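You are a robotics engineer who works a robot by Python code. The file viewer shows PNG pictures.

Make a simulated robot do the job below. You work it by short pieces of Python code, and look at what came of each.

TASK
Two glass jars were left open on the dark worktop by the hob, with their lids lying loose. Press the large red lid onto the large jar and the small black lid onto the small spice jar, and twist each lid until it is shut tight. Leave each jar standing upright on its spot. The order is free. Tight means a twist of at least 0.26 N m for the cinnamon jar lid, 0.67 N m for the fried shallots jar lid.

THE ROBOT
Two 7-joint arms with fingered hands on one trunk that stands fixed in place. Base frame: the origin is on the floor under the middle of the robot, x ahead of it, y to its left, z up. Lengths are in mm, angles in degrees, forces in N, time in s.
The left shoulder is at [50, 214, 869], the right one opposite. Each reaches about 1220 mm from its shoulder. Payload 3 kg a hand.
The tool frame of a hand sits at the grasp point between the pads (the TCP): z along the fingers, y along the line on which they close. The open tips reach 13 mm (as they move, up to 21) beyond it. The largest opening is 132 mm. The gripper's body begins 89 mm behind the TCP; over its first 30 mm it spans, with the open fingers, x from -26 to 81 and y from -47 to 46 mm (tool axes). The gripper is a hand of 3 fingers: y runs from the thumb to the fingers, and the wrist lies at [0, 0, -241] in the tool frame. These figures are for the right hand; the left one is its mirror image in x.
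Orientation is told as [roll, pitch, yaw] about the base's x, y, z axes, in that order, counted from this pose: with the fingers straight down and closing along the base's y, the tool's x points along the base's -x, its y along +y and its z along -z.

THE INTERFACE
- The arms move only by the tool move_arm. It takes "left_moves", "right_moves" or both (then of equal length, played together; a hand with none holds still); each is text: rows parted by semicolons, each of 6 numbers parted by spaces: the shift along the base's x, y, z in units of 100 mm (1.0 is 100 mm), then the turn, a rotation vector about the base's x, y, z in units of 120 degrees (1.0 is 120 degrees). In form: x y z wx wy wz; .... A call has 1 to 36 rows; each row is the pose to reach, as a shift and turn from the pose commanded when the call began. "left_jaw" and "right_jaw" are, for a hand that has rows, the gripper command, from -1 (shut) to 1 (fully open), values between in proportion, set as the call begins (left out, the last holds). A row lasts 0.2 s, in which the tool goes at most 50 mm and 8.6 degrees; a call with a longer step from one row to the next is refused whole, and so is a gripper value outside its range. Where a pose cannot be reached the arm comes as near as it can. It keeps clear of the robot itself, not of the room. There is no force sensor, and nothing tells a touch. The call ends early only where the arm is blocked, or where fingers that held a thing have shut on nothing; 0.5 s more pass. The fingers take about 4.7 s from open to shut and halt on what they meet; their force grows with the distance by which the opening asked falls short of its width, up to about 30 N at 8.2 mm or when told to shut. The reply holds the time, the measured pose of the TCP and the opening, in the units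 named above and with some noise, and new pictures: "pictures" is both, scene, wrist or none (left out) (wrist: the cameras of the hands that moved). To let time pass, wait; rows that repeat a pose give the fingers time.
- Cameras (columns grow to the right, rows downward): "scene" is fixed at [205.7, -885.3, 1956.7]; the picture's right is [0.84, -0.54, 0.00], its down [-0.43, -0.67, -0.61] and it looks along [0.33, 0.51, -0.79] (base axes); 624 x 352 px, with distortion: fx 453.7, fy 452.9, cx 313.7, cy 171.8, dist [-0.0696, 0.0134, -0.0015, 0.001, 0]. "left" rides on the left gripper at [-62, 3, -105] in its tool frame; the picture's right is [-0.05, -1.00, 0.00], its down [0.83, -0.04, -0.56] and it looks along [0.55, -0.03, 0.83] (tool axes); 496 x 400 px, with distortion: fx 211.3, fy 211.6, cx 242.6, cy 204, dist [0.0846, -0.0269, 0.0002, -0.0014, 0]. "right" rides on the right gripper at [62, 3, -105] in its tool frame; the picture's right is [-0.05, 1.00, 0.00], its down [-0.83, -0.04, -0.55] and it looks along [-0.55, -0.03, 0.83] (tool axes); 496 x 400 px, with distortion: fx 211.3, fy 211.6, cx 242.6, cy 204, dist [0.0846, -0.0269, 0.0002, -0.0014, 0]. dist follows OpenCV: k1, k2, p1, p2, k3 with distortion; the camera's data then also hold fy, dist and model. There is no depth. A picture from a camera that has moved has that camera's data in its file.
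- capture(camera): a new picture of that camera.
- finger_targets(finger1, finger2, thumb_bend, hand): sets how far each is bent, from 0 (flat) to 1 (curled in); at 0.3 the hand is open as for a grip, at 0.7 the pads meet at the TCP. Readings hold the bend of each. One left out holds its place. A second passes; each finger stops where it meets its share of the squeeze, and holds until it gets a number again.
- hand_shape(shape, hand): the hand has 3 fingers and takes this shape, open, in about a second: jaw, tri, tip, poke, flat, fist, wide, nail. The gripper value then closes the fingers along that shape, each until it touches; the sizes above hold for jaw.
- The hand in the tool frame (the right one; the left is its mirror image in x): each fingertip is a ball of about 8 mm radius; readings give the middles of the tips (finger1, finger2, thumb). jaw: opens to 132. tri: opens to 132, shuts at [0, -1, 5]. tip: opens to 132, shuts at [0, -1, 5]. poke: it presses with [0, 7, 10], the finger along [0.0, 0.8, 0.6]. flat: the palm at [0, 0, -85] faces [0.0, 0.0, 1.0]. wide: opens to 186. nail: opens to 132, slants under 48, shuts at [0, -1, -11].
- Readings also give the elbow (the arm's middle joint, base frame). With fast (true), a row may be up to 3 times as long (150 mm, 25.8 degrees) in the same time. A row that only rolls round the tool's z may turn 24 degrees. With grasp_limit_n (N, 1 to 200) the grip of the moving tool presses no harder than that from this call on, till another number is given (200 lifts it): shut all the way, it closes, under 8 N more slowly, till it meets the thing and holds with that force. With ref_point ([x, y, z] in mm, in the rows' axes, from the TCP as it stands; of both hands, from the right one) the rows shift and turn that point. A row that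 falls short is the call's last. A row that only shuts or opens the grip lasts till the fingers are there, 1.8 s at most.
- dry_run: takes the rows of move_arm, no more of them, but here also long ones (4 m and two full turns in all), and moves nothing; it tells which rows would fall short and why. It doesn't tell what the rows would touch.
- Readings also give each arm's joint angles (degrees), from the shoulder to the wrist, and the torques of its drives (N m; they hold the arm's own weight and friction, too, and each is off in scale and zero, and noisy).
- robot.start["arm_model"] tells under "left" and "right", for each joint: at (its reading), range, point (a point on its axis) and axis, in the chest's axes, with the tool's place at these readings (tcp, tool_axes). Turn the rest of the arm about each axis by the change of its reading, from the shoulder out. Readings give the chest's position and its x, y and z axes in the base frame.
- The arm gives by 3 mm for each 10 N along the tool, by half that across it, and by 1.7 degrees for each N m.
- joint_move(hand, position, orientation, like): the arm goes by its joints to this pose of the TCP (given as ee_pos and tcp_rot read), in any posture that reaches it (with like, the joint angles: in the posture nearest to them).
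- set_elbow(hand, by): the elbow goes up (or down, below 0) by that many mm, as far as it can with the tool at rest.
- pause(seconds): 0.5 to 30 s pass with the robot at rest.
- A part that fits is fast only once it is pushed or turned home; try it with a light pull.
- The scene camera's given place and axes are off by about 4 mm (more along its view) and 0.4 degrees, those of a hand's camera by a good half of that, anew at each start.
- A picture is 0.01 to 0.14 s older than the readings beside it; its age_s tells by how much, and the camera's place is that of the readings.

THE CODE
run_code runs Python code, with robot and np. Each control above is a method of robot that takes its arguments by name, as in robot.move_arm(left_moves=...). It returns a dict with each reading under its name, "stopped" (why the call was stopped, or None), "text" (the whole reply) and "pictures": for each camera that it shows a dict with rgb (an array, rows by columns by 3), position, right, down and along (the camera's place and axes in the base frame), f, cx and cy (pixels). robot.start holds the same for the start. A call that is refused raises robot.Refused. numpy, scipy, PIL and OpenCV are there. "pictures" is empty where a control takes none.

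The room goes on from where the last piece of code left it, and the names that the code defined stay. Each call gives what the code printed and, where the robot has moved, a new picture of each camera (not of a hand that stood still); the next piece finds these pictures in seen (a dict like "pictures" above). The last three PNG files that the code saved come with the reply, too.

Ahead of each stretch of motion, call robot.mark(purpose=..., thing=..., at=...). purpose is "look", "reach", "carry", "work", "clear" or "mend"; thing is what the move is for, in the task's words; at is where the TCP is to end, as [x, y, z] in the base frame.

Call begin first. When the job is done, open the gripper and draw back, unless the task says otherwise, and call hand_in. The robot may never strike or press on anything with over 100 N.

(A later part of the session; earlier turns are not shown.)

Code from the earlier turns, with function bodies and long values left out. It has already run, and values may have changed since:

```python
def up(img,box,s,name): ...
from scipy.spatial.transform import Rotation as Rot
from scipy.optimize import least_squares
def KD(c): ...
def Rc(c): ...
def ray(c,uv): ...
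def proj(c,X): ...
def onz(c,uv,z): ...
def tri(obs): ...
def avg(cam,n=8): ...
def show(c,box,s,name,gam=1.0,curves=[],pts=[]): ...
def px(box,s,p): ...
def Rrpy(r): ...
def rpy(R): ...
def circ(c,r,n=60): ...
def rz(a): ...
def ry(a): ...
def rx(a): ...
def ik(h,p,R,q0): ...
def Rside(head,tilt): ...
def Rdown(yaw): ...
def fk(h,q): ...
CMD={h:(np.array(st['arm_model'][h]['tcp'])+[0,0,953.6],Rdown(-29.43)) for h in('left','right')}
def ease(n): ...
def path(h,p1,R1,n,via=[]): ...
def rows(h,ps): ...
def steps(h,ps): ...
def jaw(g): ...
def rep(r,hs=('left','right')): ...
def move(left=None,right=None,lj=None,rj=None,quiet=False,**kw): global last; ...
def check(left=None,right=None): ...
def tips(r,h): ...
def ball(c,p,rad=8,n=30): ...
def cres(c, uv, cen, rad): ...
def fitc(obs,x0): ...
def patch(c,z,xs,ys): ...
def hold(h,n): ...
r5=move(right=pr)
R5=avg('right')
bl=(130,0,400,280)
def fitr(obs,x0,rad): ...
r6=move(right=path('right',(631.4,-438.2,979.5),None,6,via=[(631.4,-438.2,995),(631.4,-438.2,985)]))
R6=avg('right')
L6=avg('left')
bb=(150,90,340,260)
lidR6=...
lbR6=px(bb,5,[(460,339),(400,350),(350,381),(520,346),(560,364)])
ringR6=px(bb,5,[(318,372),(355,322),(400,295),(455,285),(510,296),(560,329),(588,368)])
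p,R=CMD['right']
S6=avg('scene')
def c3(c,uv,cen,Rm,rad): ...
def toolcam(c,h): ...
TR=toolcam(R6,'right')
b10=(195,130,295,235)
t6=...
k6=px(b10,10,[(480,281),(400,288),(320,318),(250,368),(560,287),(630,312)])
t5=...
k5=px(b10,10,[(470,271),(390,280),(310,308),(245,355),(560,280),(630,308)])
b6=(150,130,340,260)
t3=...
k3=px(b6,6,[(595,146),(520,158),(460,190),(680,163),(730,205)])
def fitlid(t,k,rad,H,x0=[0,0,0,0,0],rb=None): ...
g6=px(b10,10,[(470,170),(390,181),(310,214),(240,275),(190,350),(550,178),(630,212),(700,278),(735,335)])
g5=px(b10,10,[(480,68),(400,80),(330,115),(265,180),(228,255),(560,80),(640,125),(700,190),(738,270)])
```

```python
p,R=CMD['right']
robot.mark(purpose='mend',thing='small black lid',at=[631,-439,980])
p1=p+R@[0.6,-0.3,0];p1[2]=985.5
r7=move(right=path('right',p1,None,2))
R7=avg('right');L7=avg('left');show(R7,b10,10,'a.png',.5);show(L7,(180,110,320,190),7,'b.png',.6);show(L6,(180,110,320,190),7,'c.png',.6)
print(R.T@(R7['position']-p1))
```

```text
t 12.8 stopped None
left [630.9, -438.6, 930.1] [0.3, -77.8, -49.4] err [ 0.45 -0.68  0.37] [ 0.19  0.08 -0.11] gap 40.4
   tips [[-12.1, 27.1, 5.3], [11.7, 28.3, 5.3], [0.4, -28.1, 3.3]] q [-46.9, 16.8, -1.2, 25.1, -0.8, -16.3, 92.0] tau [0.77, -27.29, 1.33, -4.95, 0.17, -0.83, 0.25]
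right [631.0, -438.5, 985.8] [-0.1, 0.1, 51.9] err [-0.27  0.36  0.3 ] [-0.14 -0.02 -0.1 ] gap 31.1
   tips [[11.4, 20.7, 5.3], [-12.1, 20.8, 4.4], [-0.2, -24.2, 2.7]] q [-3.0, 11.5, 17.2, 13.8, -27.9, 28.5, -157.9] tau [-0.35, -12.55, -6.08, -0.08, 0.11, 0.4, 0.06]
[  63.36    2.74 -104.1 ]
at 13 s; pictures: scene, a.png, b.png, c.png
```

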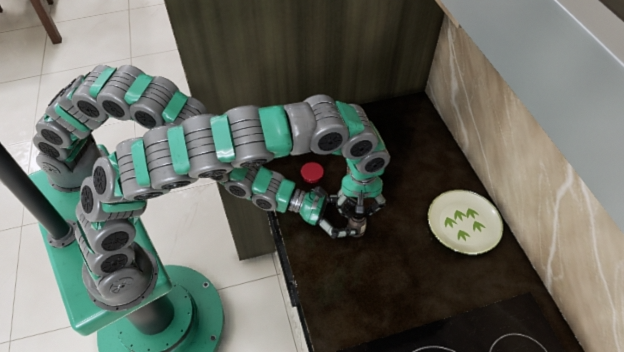

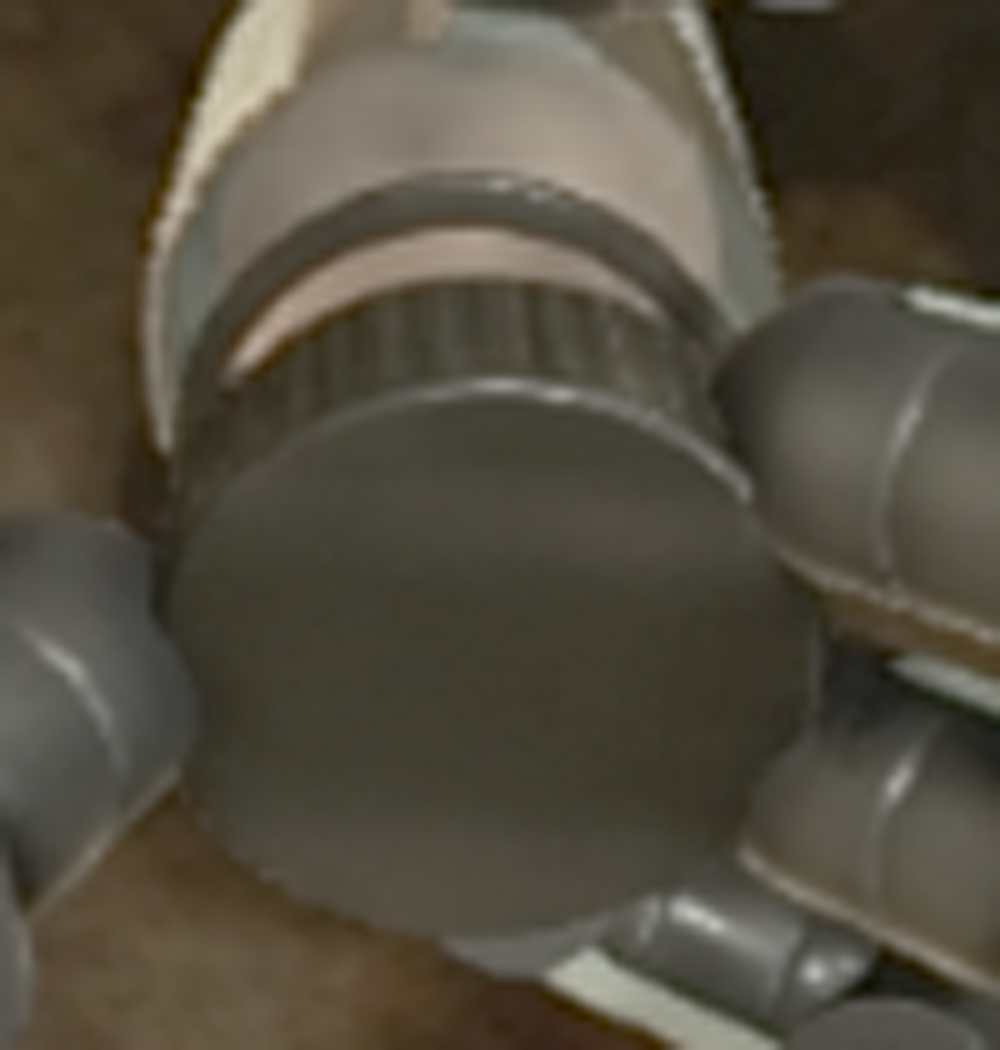

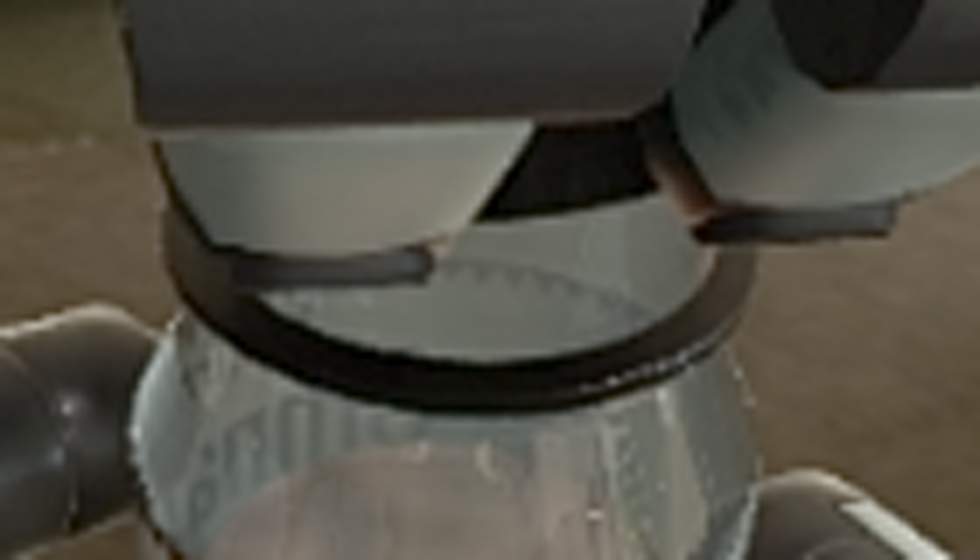

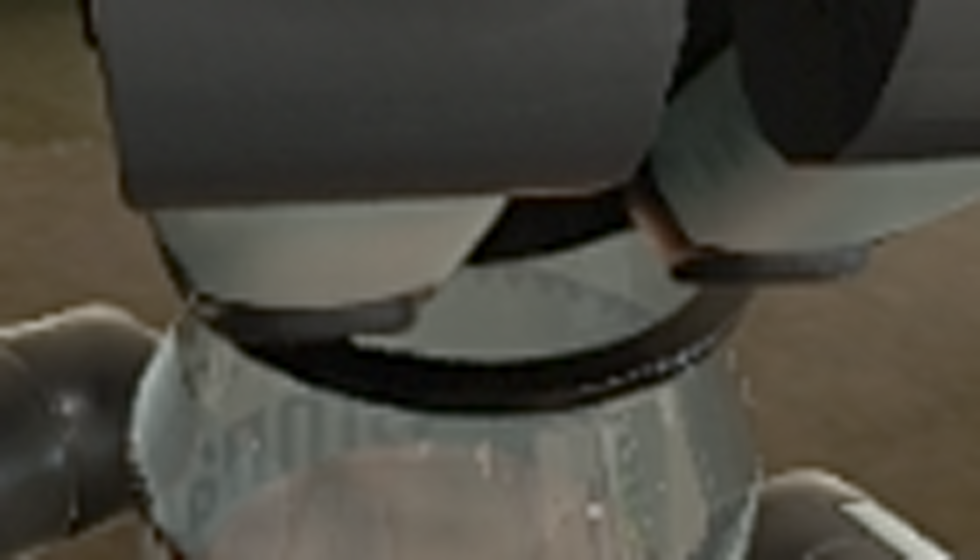

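```python
t7=px(b10,10,[(500,384),(410,392),(320,422),(240,476),(185,555),(168,620),(190,800),(260,875),(350,922),(440,942),(600,922),(690,880),(800,740),(820,650),(745,490),(670,432),(580,396)])
k7=px(b10,10,[(490,276),(400,284),(320,315),(250,370),(570,283),(640,308)])
g7=px(b10,10,[(475,169),(390,181),(310,217),(240,281),(192,360),(550,176),(630,210),(700,274),(735,330)])
print(fitlid(t7,k7,19.2,13))
for rad in(19.4,19.8):
    s=least_squares(lambda x:c3(TR,g7,x,np.eye(3),rad),[0,0,25]);print(rad,s.x,np.std(s.fun))
for z in (25,26,27,28): print(z,least_squares(lambda x:c3(TR,g7,np.r_[x[:2],z],np.eye(3),x[2]),[0,0,19]).x)
# left camera: nails and ring in right tool frame
p,R=CMD['right'];b7=(180,110,320,190)
for c,us in((L7,[(330,286),(795,240)]),(L6,[(315,339),(772,278)])):
  for uv in px(b7,7,us):
    o=R.T@(c['position']-p);d=R.T@ray(c,uv)
    print([o+d*(y-o[1])/d[1] for y in (24,26,28)])
rg=px(b7,7,[(165,260),(205,325),(270,370),(380,405),(490,415),(600,405),(690,372),(745,315)])
for rad in(19.4,19.8):
    x,e=fitr([(L7,rg)],[633,-438,961],rad);print(rad,x,e,R.T@(x-p))
for c,us in((L7,[(480,221),(570,212),(655,194)]),(L6,[(470,265),(550,255),(635,232)])):
  for uv in px(b7,7,us):
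    d=ray(c,uv);o=c['position'];t=np.linspace(40,120,801);X=o+t[:,None]*d;i=np.argmax(np.linalg.norm(X[:,:2]-[632,-438.5],axis=1)<19.5);print(X[i],R.T@(X[i]-p))
```

```text
(array([-3.03,  0.19, -1.78,  1.72,  2.21]), array([-2.53, -0.2 , 11.2 ]), np.float64(0.37))
19.4 [-1.21 -0.65 25.35] 0.22024451848714632
19.8 [-2.51 -0.73 28.03] 0.2202445188639172
25 [-1.04 -0.64 19.35]
26 [-1.52 -0.67 19.5 ]
27 [-2.01 -0.7  19.65]
28 [-2.49 -0.73 19.79]
[array([-12.18,  24.  ,  13.9 ]), array([-12.43,  26.  ,  12.64]), array([-12.69,  28.  ,  11.38])]
[array([12.07, 24.  , 12.86]), array([11.06, 26.  , 11.63]), array([10.06, 28.  , 10.4 ])]
[array([-12.93,  24.  ,  16.98]), array([-13.16,  26.  ,  15.63]), array([-13.39,  28.  ,  14.28])]
[array([11.39, 24.  , 15.09]), array([10.41, 26.  , 13.79]), array([ 9.42, 28.  , 12.5 ])]
19.4 [ 629.67 -436.85  961.17] 0.17173189343407863 [-0.6   2.5  24.33]
19.8 [ 630.81 -438.27  960.12] 0.17173189329021343 [-0.19  0.72 25.38]
[ 618.53 -424.46  971.78] [-3.5  18.9  13.72]
[ 615.45 -428.22  972.08] [ 1.36 19.01 13.42]
[ 613.33 -433.    972.13] [ 6.43 17.74 13.37]
[ 618.77 -424.27  969.1 ] [-3.8  18.83 16.4 ]
[ 615.92 -427.61  969.54] [ 0.58 19.02 15.96]
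[ 613.59 -432.13  970.06] [ 5.58 18.07 15.44]
at 13 s; pictures: none, as the robot has not moved
```

```python
p,R=CMD['right']
a=p+R@[1.9,-0.3,0]
r8=move(right=[(p+R@[1,-.15,-1],R),(a+[0,0,1],R),(a+[0,0,-1],R),(a+[0,0,-3],R),(a+[0,0,-4],R)])
R8=avg('right');L8=avg('left');show(R8,b10,10,'a.png',.5);show(L8,b7,7,'b.png',.6)
print(R.T@(R8['position']-CMD['right'][0]))
```

```text
t 14.3 stopped None
left [630.6, -437.4, 930.1] [0.5, -77.8, -49.7] err [0.15 0.52 0.37] [ 0.22  0.05 -0.21] gap 40.5
   tips [[-12.1, 27.1, 5.3], [11.7, 28.3, 5.3], [-0.1, -29.6, 2.5]] q [-46.9, 16.8, -1.3, 25.1, -0.8, -16.3, 91.9] tau [2.77, -26.22, 2.39, -4.32, 0.67, -0.63, 0.19]
right [629.9, -440.5, 980.1] [0.0, 0.0, 51.9] err [-0.43  0.04 -1.4 ] [ 0.   0.  -0.1] gap 30.9
   tips [[12.4, 18.7, 4.5], [-12.1, 20.0, 5.3], [-0.7, -26.9, 3.9]] q [-2.7, 11.6, 17.4, 14.0, -28.0, 28.2, -157.9] tau [1.25, -16.14, -6.69, -2.52, -0.53, 1.08, 0.13]
[  63.06    2.81 -104.3 ]
at 14 s; pictures: scene, right, a.png, b.png
```

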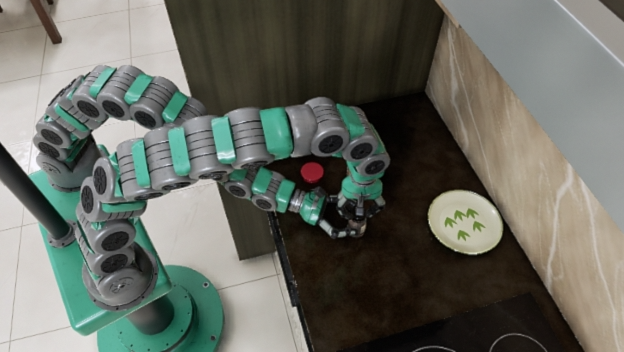

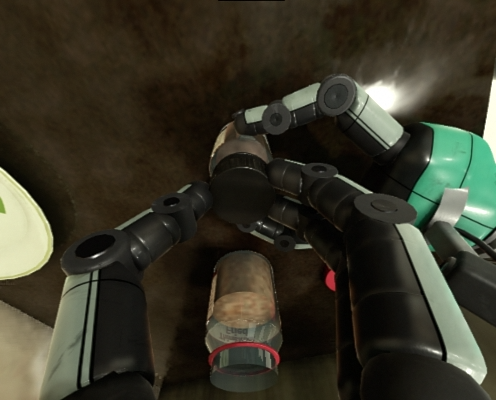

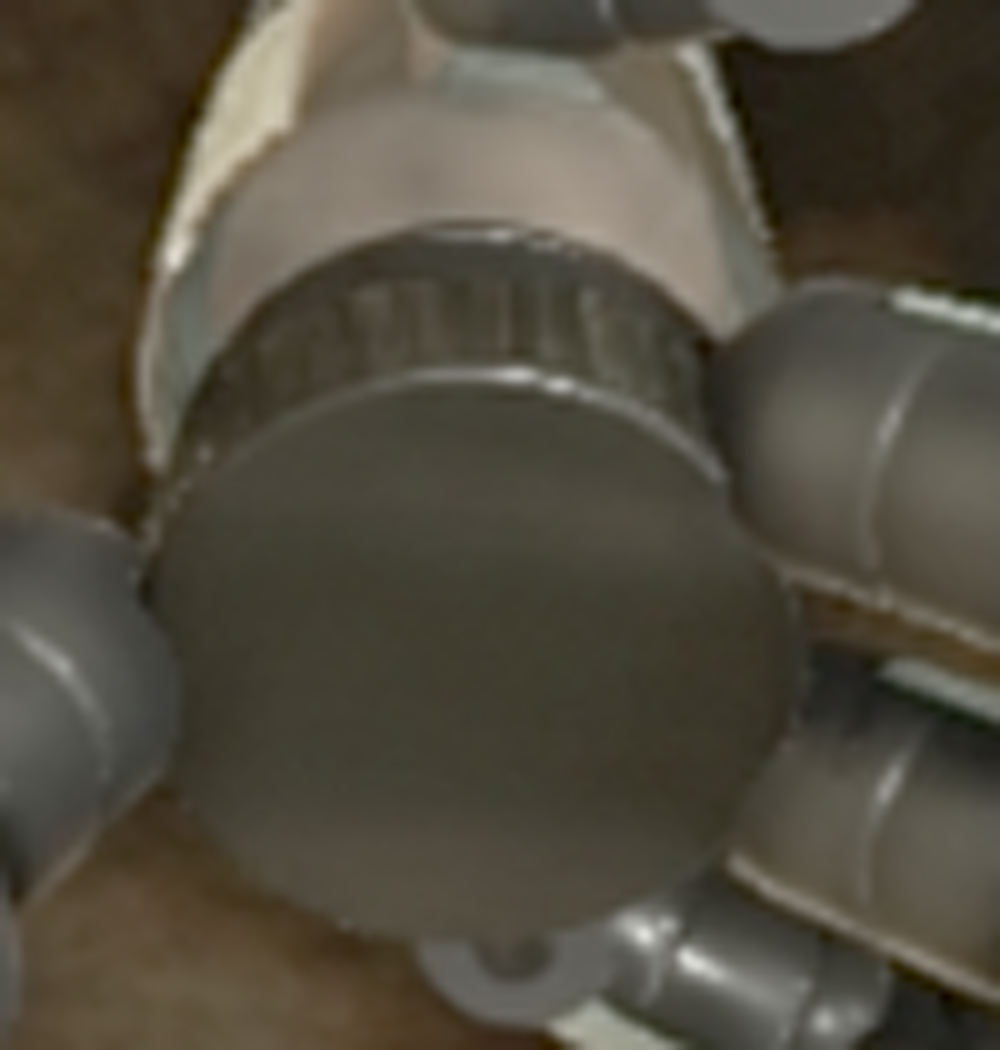

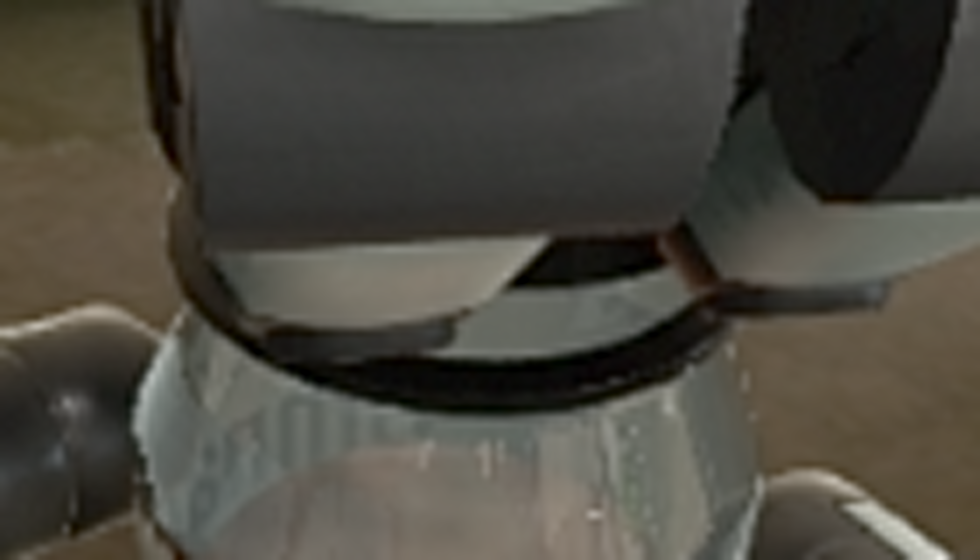

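```python
def Jac(h,q):
    p,R,_=fk(h,q);J=np.zeros((6,7))
    for i in range(7):
        d=np.array(q,float);d[i]+=.01;a,B,_=fk(h,d);J[:3,i]=(a-p)/1000/np.radians(.01);J[3:,i]=Rot.from_matrix(B@R.T).as_rotvec()/np.radians(.01)
    return J/np.array([1,3,2,4,1,3,1])
def force(h,r,r0):
    J=Jac(h,r[h+'_joint angles']);dt=np.array(r[h+'_joint torques'])-r0[h+'_joint torques']
    w=1/np.array([.3,.6,.3,.5,.1,.2]);F=np.linalg.lstsq(J[:3,:6].T*w[:,None],dt[:6]*w,rcond=None)[0]
    return F,round(dt[6],2)
for x in(r6,r7,r8):print(force('right',x,r5),force('left',x,r5))
p,R=CMD['right']
a=p+R@[-.6,0,0];a[2]=978.5
robot.mark(purpose='work',thing='small black lid',at=a.round(1).tolist())
r9=move(right=path('right',a,None,2))
print(force('right',r9,r5),force('left',r9,r5))
R9=avg('right');L9=avg('left');show(R9,b10,10,'a.png',.5);show(L9,b7,7,'b.png',.6)
print(R.T@(R9['position']-CMD['right'][0]))
```

```text
(array([ -4.78,   0.23, -26.54]), np.float64(0.04)) (array([0.96, 0.92, 1.85]), np.float64(0.07))
(array([-0.54, -0.07, -6.63]), np.float64(-0.02)) (array([0.76, 0.31, 0.79]), np.float64(0.09))
(array([-4.14, -1.17,  0.59]), np.float64(0.05)) (array([ 2.76,  1.44, -0.3 ]), np.float64(0.03))
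t 14.8 stopped None
left [630.8, -437.3, 930.0] [0.3, -77.8, -49.4] err [0.35 0.62 0.27] [ 0.19  0.08 -0.11] gap 40.5
   tips [[-12.1, 27.1, 5.3], [11.7, 28.3, 5.3], [0.2, -28.5, 2.8]] q [-46.9, 16.8, -1.2, 25.1, -0.8, -16.3, 92.0] tau [2.73, -26.84, 2.51, -4.54, 0.46, -0.67, 0.22]
right [631.4, -440.0, 981.0] [-0.1, 0.0, 51.9] err [0.7  0.07 2.5 ] [-0.06 -0.08 -0.1 ] gap 30.8
   tips [[12.4, 18.7, 4.5], [-12.1, 20.0, 5.3], [-0.7, -26.9, 3.9]] q [-2.7, 11.6, 17.3, 14.0, -28.0, 28.2, -157.9] tau [0.17, -9.21, -5.12, 1.16, -0.25, 0.61, 0.14]
(array([ -0.57,  -1.11, -12.01]), np.float64(0.06)) (array([1.8 , 2.06, 0.4 ]), np.float64(0.06))
[  63.71    2.39 -105.6 ]
at 15 s; pictures: scene, a.png, b.png
```

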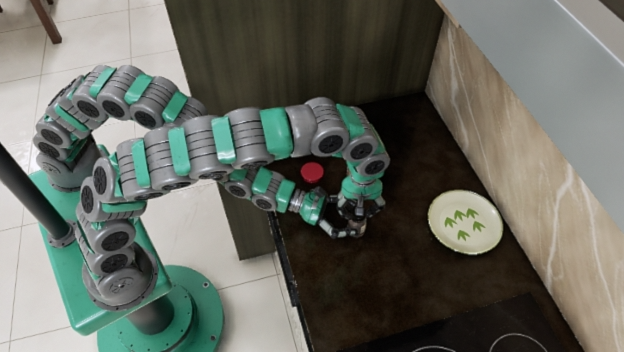

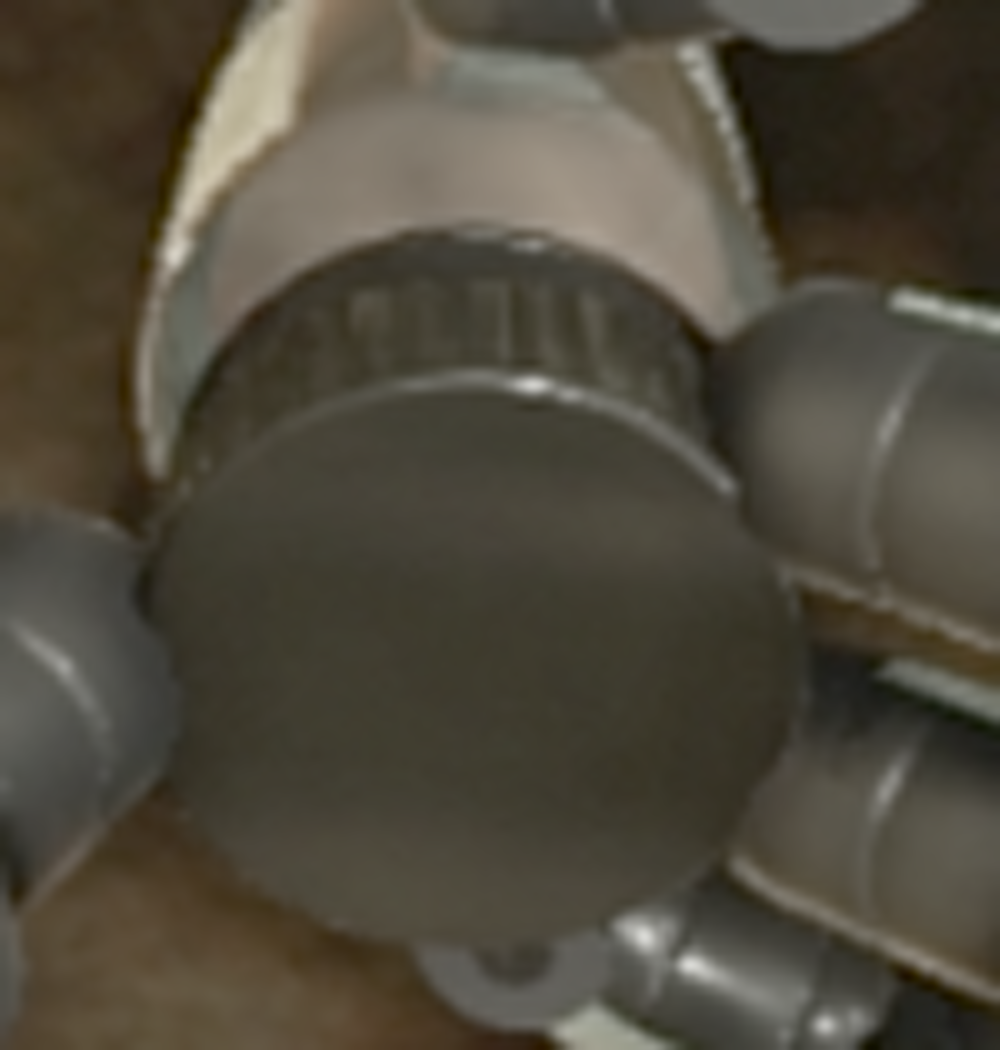

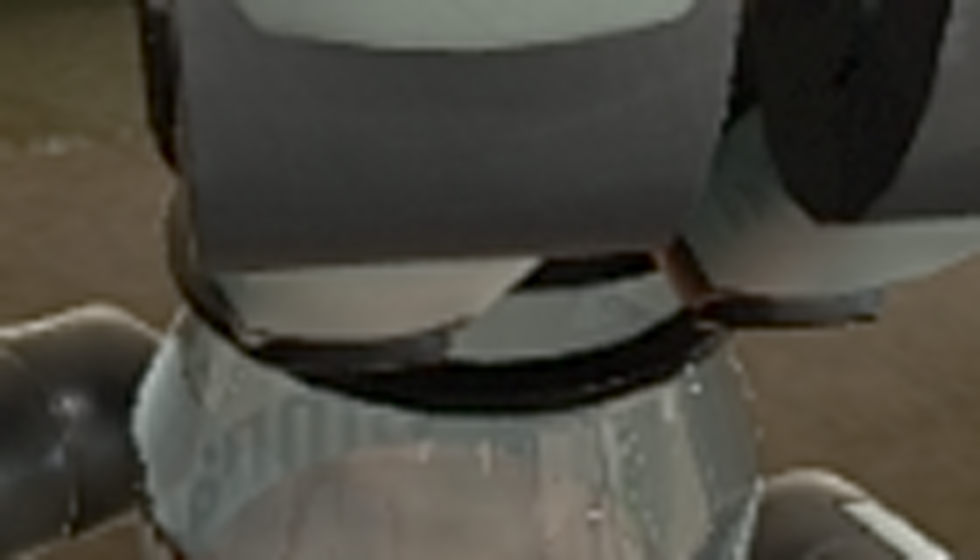

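```python
def twist(ang,off,dz,step=8.4):
    p,R=CMD['right'];c=p+R@off;n=int(np.ceil(abs(ang)/step))
    return [(c-rz(-ang*s)@R@off+[0,0,dz*s],rz(-ang*s)@R) for s in np.arange(1,n+1)/n]
off=np.array([-1.2,-1.1,0])
d=robot.dry_run(right_moves=rows('right',twist(325,off,-3,10)));print(d['text'])
if 'every row is in reach' in d['text']:
    robot.mark(purpose='work',thing='small black lid',at=[632,-440,976])
    r10=move(right=twist(100,off,-.7))
    print(force('right',r10,r5),force('left',r10,r5))
    R10=avg('right');L10=avg('left');show(R10,b10,10,'a.png',.5);show(L10,(130,40,400,280),4,'b.png',.6)
```

```text
right hand would fall short: row 19, 20, 21, 22, 23, 24, 25, 26, 27, 28, 29, 30, 31, 32, 33 (row 19: joint 3, 7 at its end (1 is at the shoulder); short by 0.0 mm and 154.0 degrees; another posture of the arm reaches the last pose)
right fingertips at the last pose, as now bent (base frame): [[612.0, -452.0, 971.0], [612.0, -428.0, 971.0], [657.0, -442.0, 973.0]]
at 15 s; pictures: scene
```

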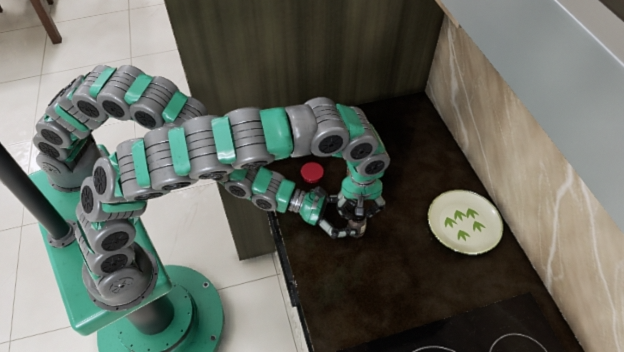

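```python
def rows(h,ps):
    p0,R0=CMD[h];out=[];prev=np.zeros(3)
    for p,R in ps:
        v=Rot.from_matrix(R@R0.T).as_rotvec(degrees=True);n=np.linalg.norm(v)
        if n>1:
            w=v*(1-360/n)
            if np.linalg.norm(w-prev)<np.linalg.norm(v-prev):v=w
        prev=v;out.append(' '.join('%.5f'%x for x in np.r_[(p-p0)/100,v/120]))
    return '; '.join(out)
d=robot.dry_run(right_moves=rows('right',twist(325,off,-3,10)));print(d['text'])
if 'every row is in reach' in d['text']:
    robot.mark(purpose='work',thing='small black lid',at=[632,-440,976])
    r10=move(right=twist(100,off,-.7))
    print(force('right',r10,r5),force('left',r10,r5))
    R10=avg('right');L10=avg('left');show(R10,b10,10,'a.png',.5);show(L10,(130,40,400,280),4,'b.png',.6)
```

```text
every row is in reach
right fingertips at the last pose, as now bent (base frame): [[612.0, -452.0, 971.0], [612.0, -428.0, 971.0], [657.0, -442.0, 973.0]]
t 17.6 stopped None
left [630.9, -437.1, 930.0] [0.2, -77.8, -49.2] err [0.45 0.82 0.27] [ 0.18  0.1  -0.  ] gap 40.2
   tips [[-12.1, 27.1, 5.3], [11.7, 28.3, 5.3], [0.2, -28.5, 2.8]] q [-46.9, 16.8, -1.2, 25.1, -0.9, -16.3, 92.0] tau [1.97, -27.17, 2.01, -5.18, 0.31, -0.84, 0.22]
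right [632.8, -439.0, 978.8] [-0.1, -0.3, -48.1] err [ 0.48 -0.83  1.  ] [-0.29 -0.13 -0.1 ] gap 30.8
   tips [[12.4, 18.7, 4.5], [-12.1, 20.0, 5.3], [-0.7, -26.9, 3.9]] q [2.9, 11.9, 13.4, 14.8, -21.9, 27.4, -58.2] tau [0.52, -12.18, -4.38, 0.76, 0.07, 1.13, 0.14]
(array([-3.06,  0.04, -8.67]), np.float64(0.06)) (array([2.32, 0.22, 0.53]), np.float64(0.06))
at 18 s; pictures: scene, right, a.png, b.png
```

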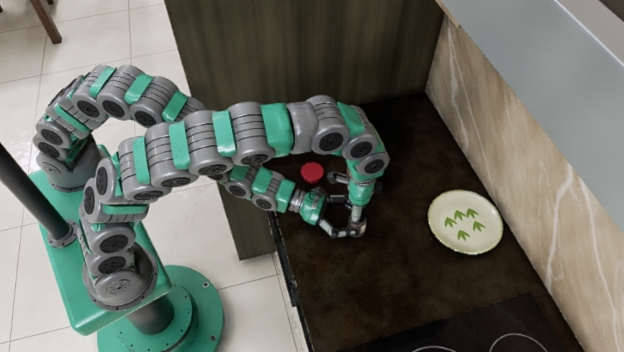

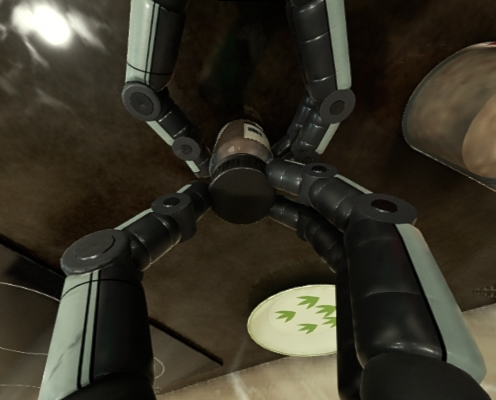

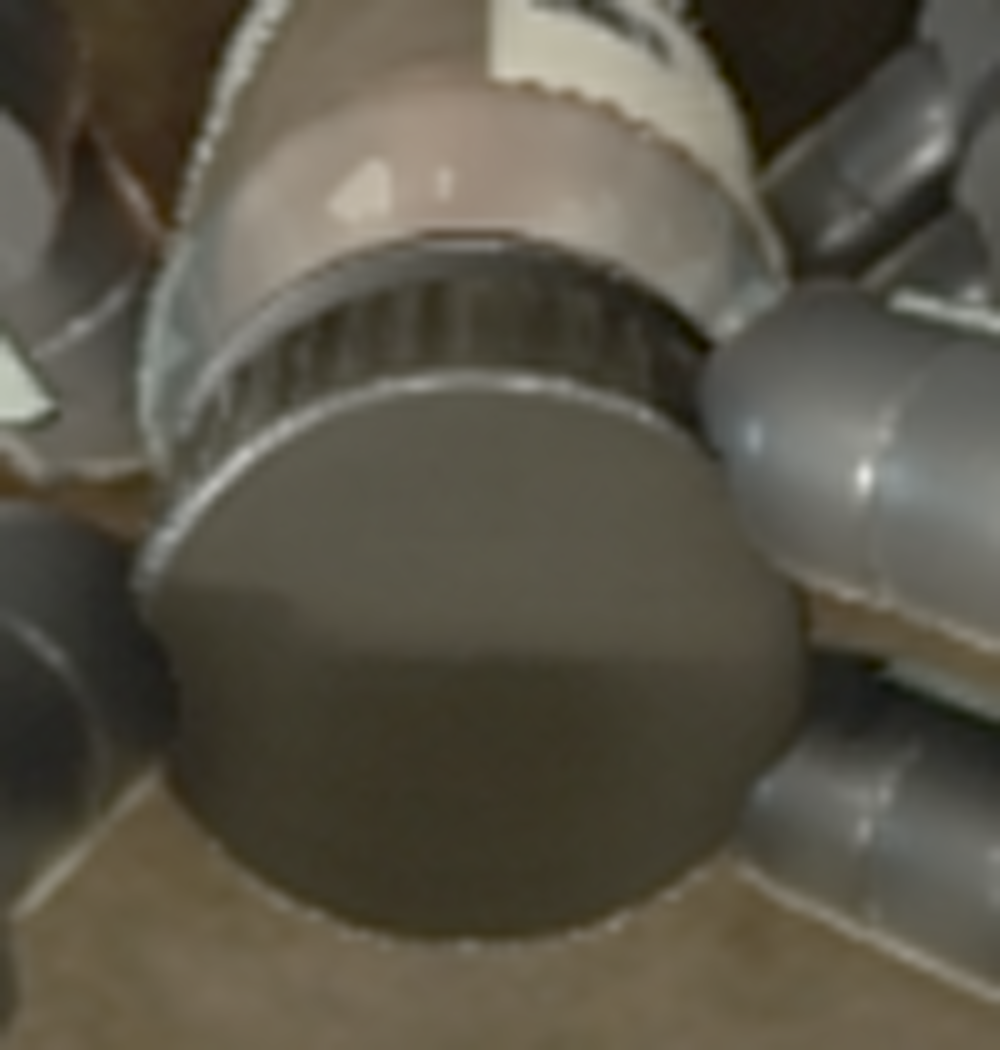

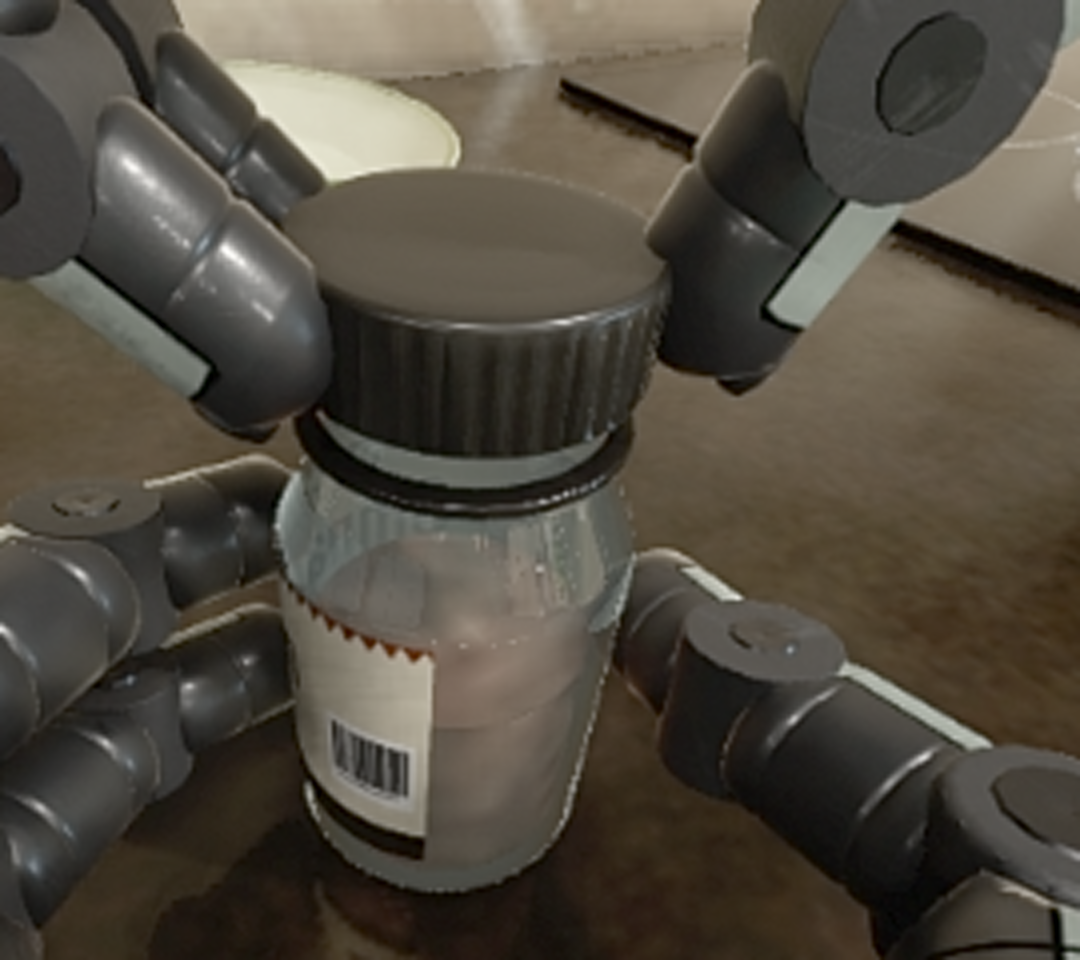

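```python
def look(r,boxL=(130,40,400,280),r0=None):
    global Rn,Ln
    r0=r0 or r5
    print('F',force('right',r,r0),force('left',r,r0))
    Rn=avg('right',5);Ln=avg('left',5);show(Rn,b10,8,'a.png',.5);show(Ln,boxL,4,'b.png',.6)
    VIEWS.append((r,Rn,Ln,dict(CMD)))
VIEWS=[]
r11=move(right=twist(125,off,-1.4));look(r11)
```

```text
t 21.1 stopped None
left [631.0, -436.9, 930.0] [0.2, -77.8, -49.2] err [0.55 1.02 0.27] [ 0.18  0.1  -0.  ] gap 40.3
   tips [[-12.1, 27.1, 5.3], [11.7, 28.3, 5.3], [0.7, -28.5, 3.3]] q [-46.9, 16.8, -1.2, 25.1, -0.9, -16.3, 92.0] tau [0.04, -27.21, 0.54, -5.76, 0.2, -0.85, 0.14]
right [632.8, -441.4, 977.6] [0.2, 0.0, -173.2] err [-0.83 -0.66  1.2 ] [-0.2  -0.02 -0.2 ] gap 31.0
   tips [[12.4, 18.7, 4.5], [-12.1, 20.0, 5.3], [-0.7, -26.9, 3.9]] q [12.7, 12.4, 6.4, 15.5, -10.5, 26.8, 64.3] tau [0.51, -7.92, -1.04, 3.74, 0.14, 0.35, 0.08]
F (array([ -0.2 ,  -1.1 , -18.04]), np.float64(0.0)) (array([ 2.69, -2.8 ,  0.07]), np.float64(-0.02))
at 21 s; pictures: scene, right, a.png, b.png
```

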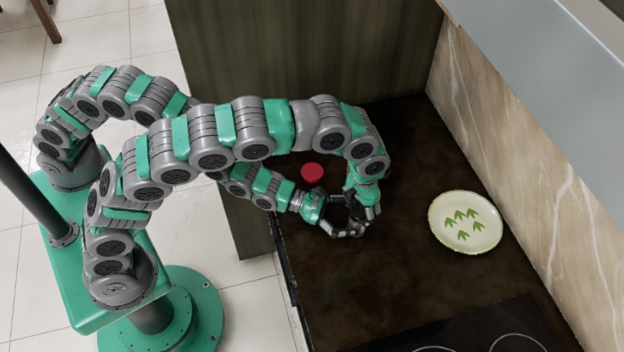

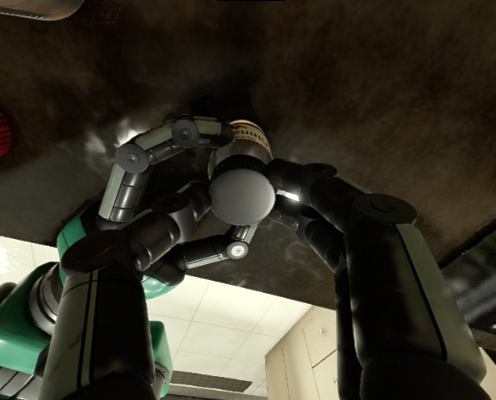

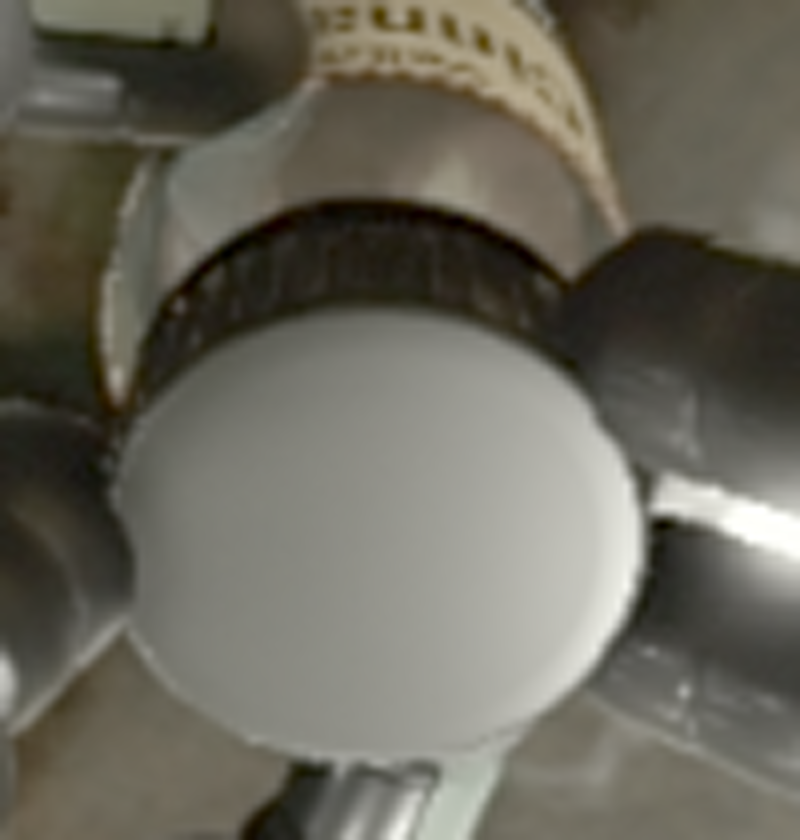

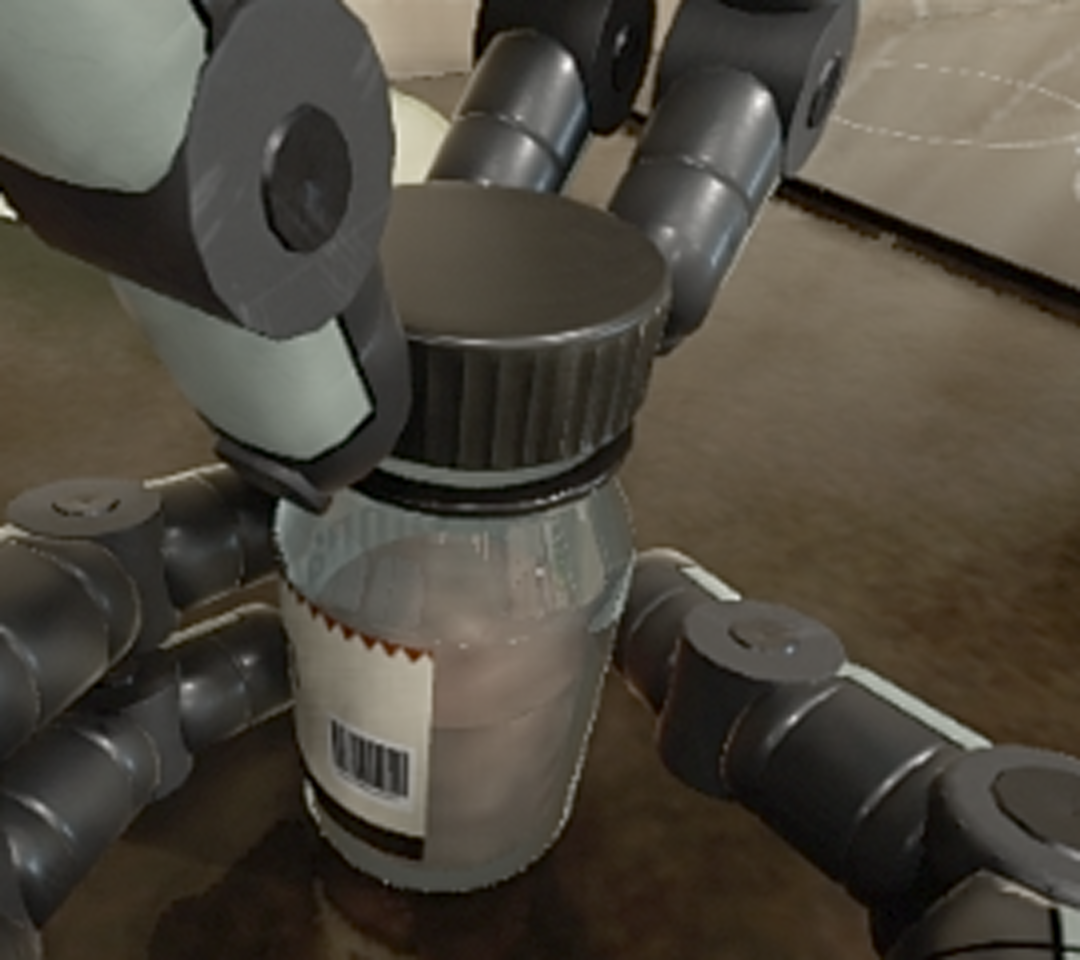

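```python
r12=move(right=twist(58,off,-.2))
if abs(r12['right_joint torques'][6]-.09)<.13:
    r12=move(right=twist(42,off,-.3))
look(r12);print([l for l in r12['text'].split('\n') if 'allow' in l])
```

```text
t 22.8 stopped None
left [632.7, -438.6, 929.6] [0.3, -77.7, -50.1] err [ 2.25 -0.68 -0.13] [ 0.27  0.15 -0.81] gap 39.4
   tips [[-12.1, 27.1, 5.3], [11.7, 28.3, 5.3], [0.4, -26.9, 4.0]] q [-46.5, 16.9, -1.2, 25.1, -2.1, -16.2, 92.6] tau [1.56, -25.98, 1.39, 0.67, 0.43, -0.11, 0.34]
right [632.1, -440.1, 977.5] [0.3, 0.0, 129.7] err [-0.11  1.32  1.3 ] [-0.19  0.23  0.7 ] gap 31.4
   tips [[12.3, 17.3, 4.5], [-12.1, 20.0, 5.3], [-0.7, -26.9, 3.9]] q [18.2, 12.4, 2.3, 15.8, -4.0, 26.6, 120.0] tau [0.98, -11.35, -0.38, -1.73, -0.02, -2.43, 0.52]
F (array([  7.63,  -4.82, -11.02]), np.float64(0.44)) (array([-10.66,  14.73,   2.44]), np.float64(0.18))
["right joints allow a turn about the tool's z of: [50.0, -290.0]"]
at 23 s; pictures: scene, right, a.png, b.png
```

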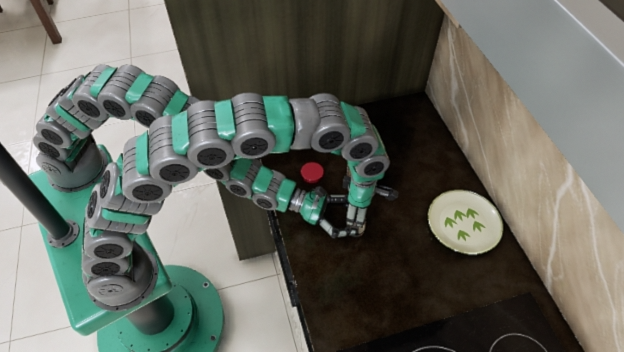

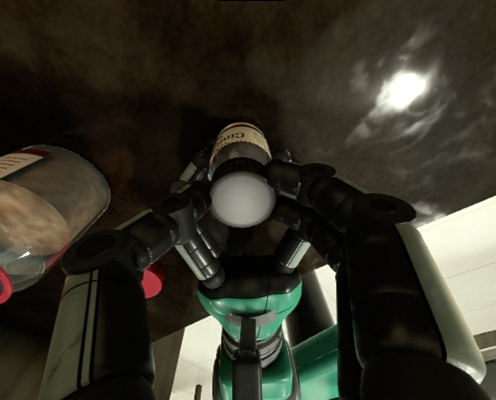

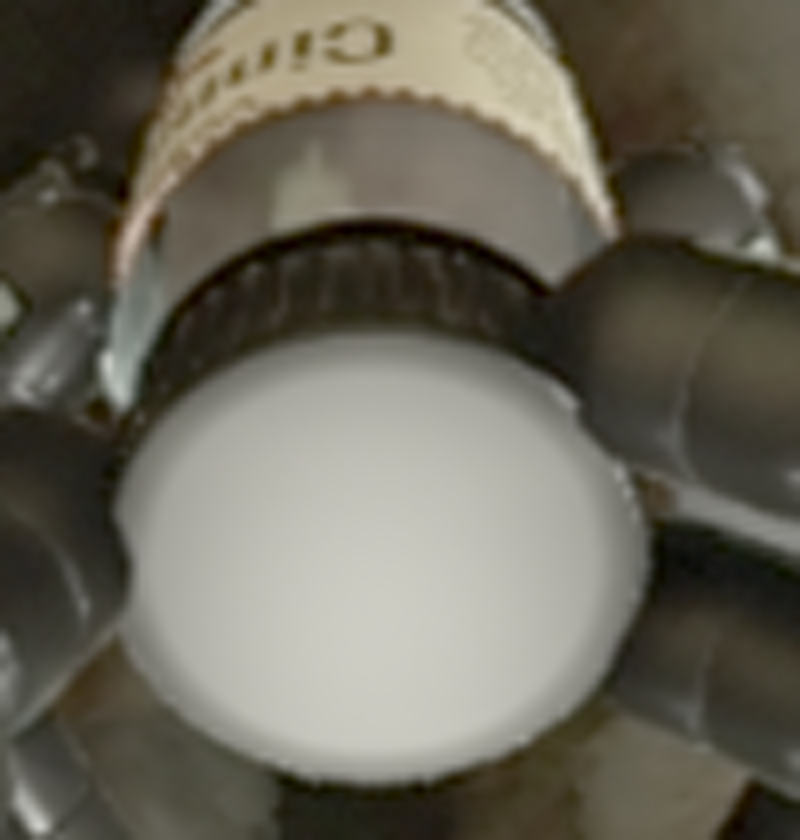

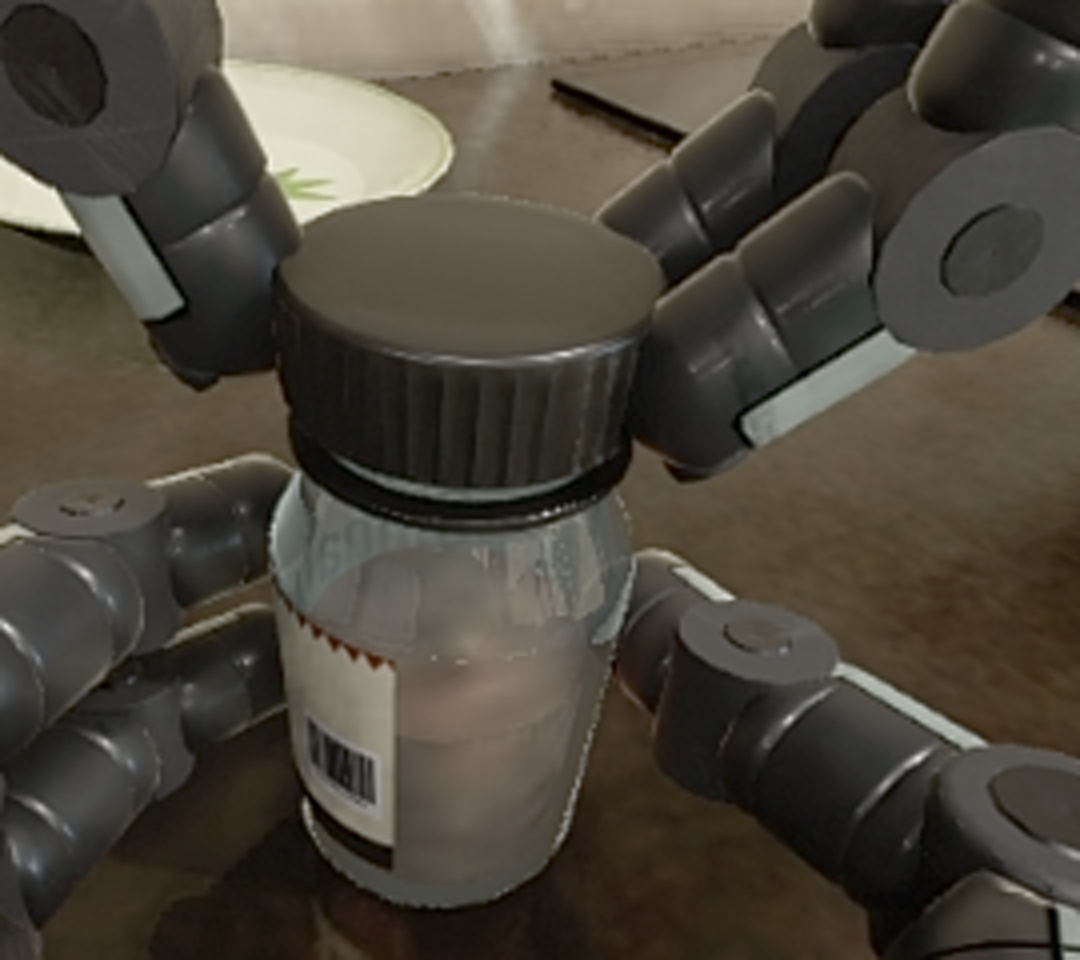

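```python
r13=robot.pause(seconds=0.5);rep(r13);print(force('right',r13,r5),force('left',r13,r5))
# big jar and red lid from the views so far
show(VIEWS[1][1],(0,135,180,315),6,'a.png',.6);show(R8,(195,240,295,400),6,'b.png',.6);show(R10,(390,30,496,200),6,'c.png',.6)
```

```text
t 23.3 stopped None
left [632.8, -438.6, 929.6] [0.3, -77.8, -50.1] err [ 2.35 -0.68 -0.13] [ 0.19  0.08 -0.81] gap 39.4
   tips [[-12.1, 27.1, 5.3], [11.7, 28.3, 5.3], [0.4, -26.9, 4.0]] q [-46.5, 16.9, -1.2, 25.0, -2.2, -16.2, 92.7] tau [1.12, -25.77, 1.46, 0.38, 0.42, -0.06, 0.37]
right [632.1, -440.1, 977.5] [0.3, 0.0, 129.8] err [-0.11  1.32  1.3 ] [-0.19  0.23  0.8 ] gap 31.4
   tips [[12.3, 17.3, 4.5], [-12.1, 20.0, 5.3], [-0.7, -26.9, 3.9]] q [18.2, 12.4, 2.3, 15.8, -4.0, 26.6, 119.9] tau [0.9, -10.9, -0.36, -1.3, -0.15, -2.09, 0.48]
(array([  6.63,  -4.7 , -11.56]), np.float64(0.4)) (array([-9.69, 13.26,  1.79]), np.float64(0.21))
at 23 s; pictures: scene, a.png, b.png, c.png
```

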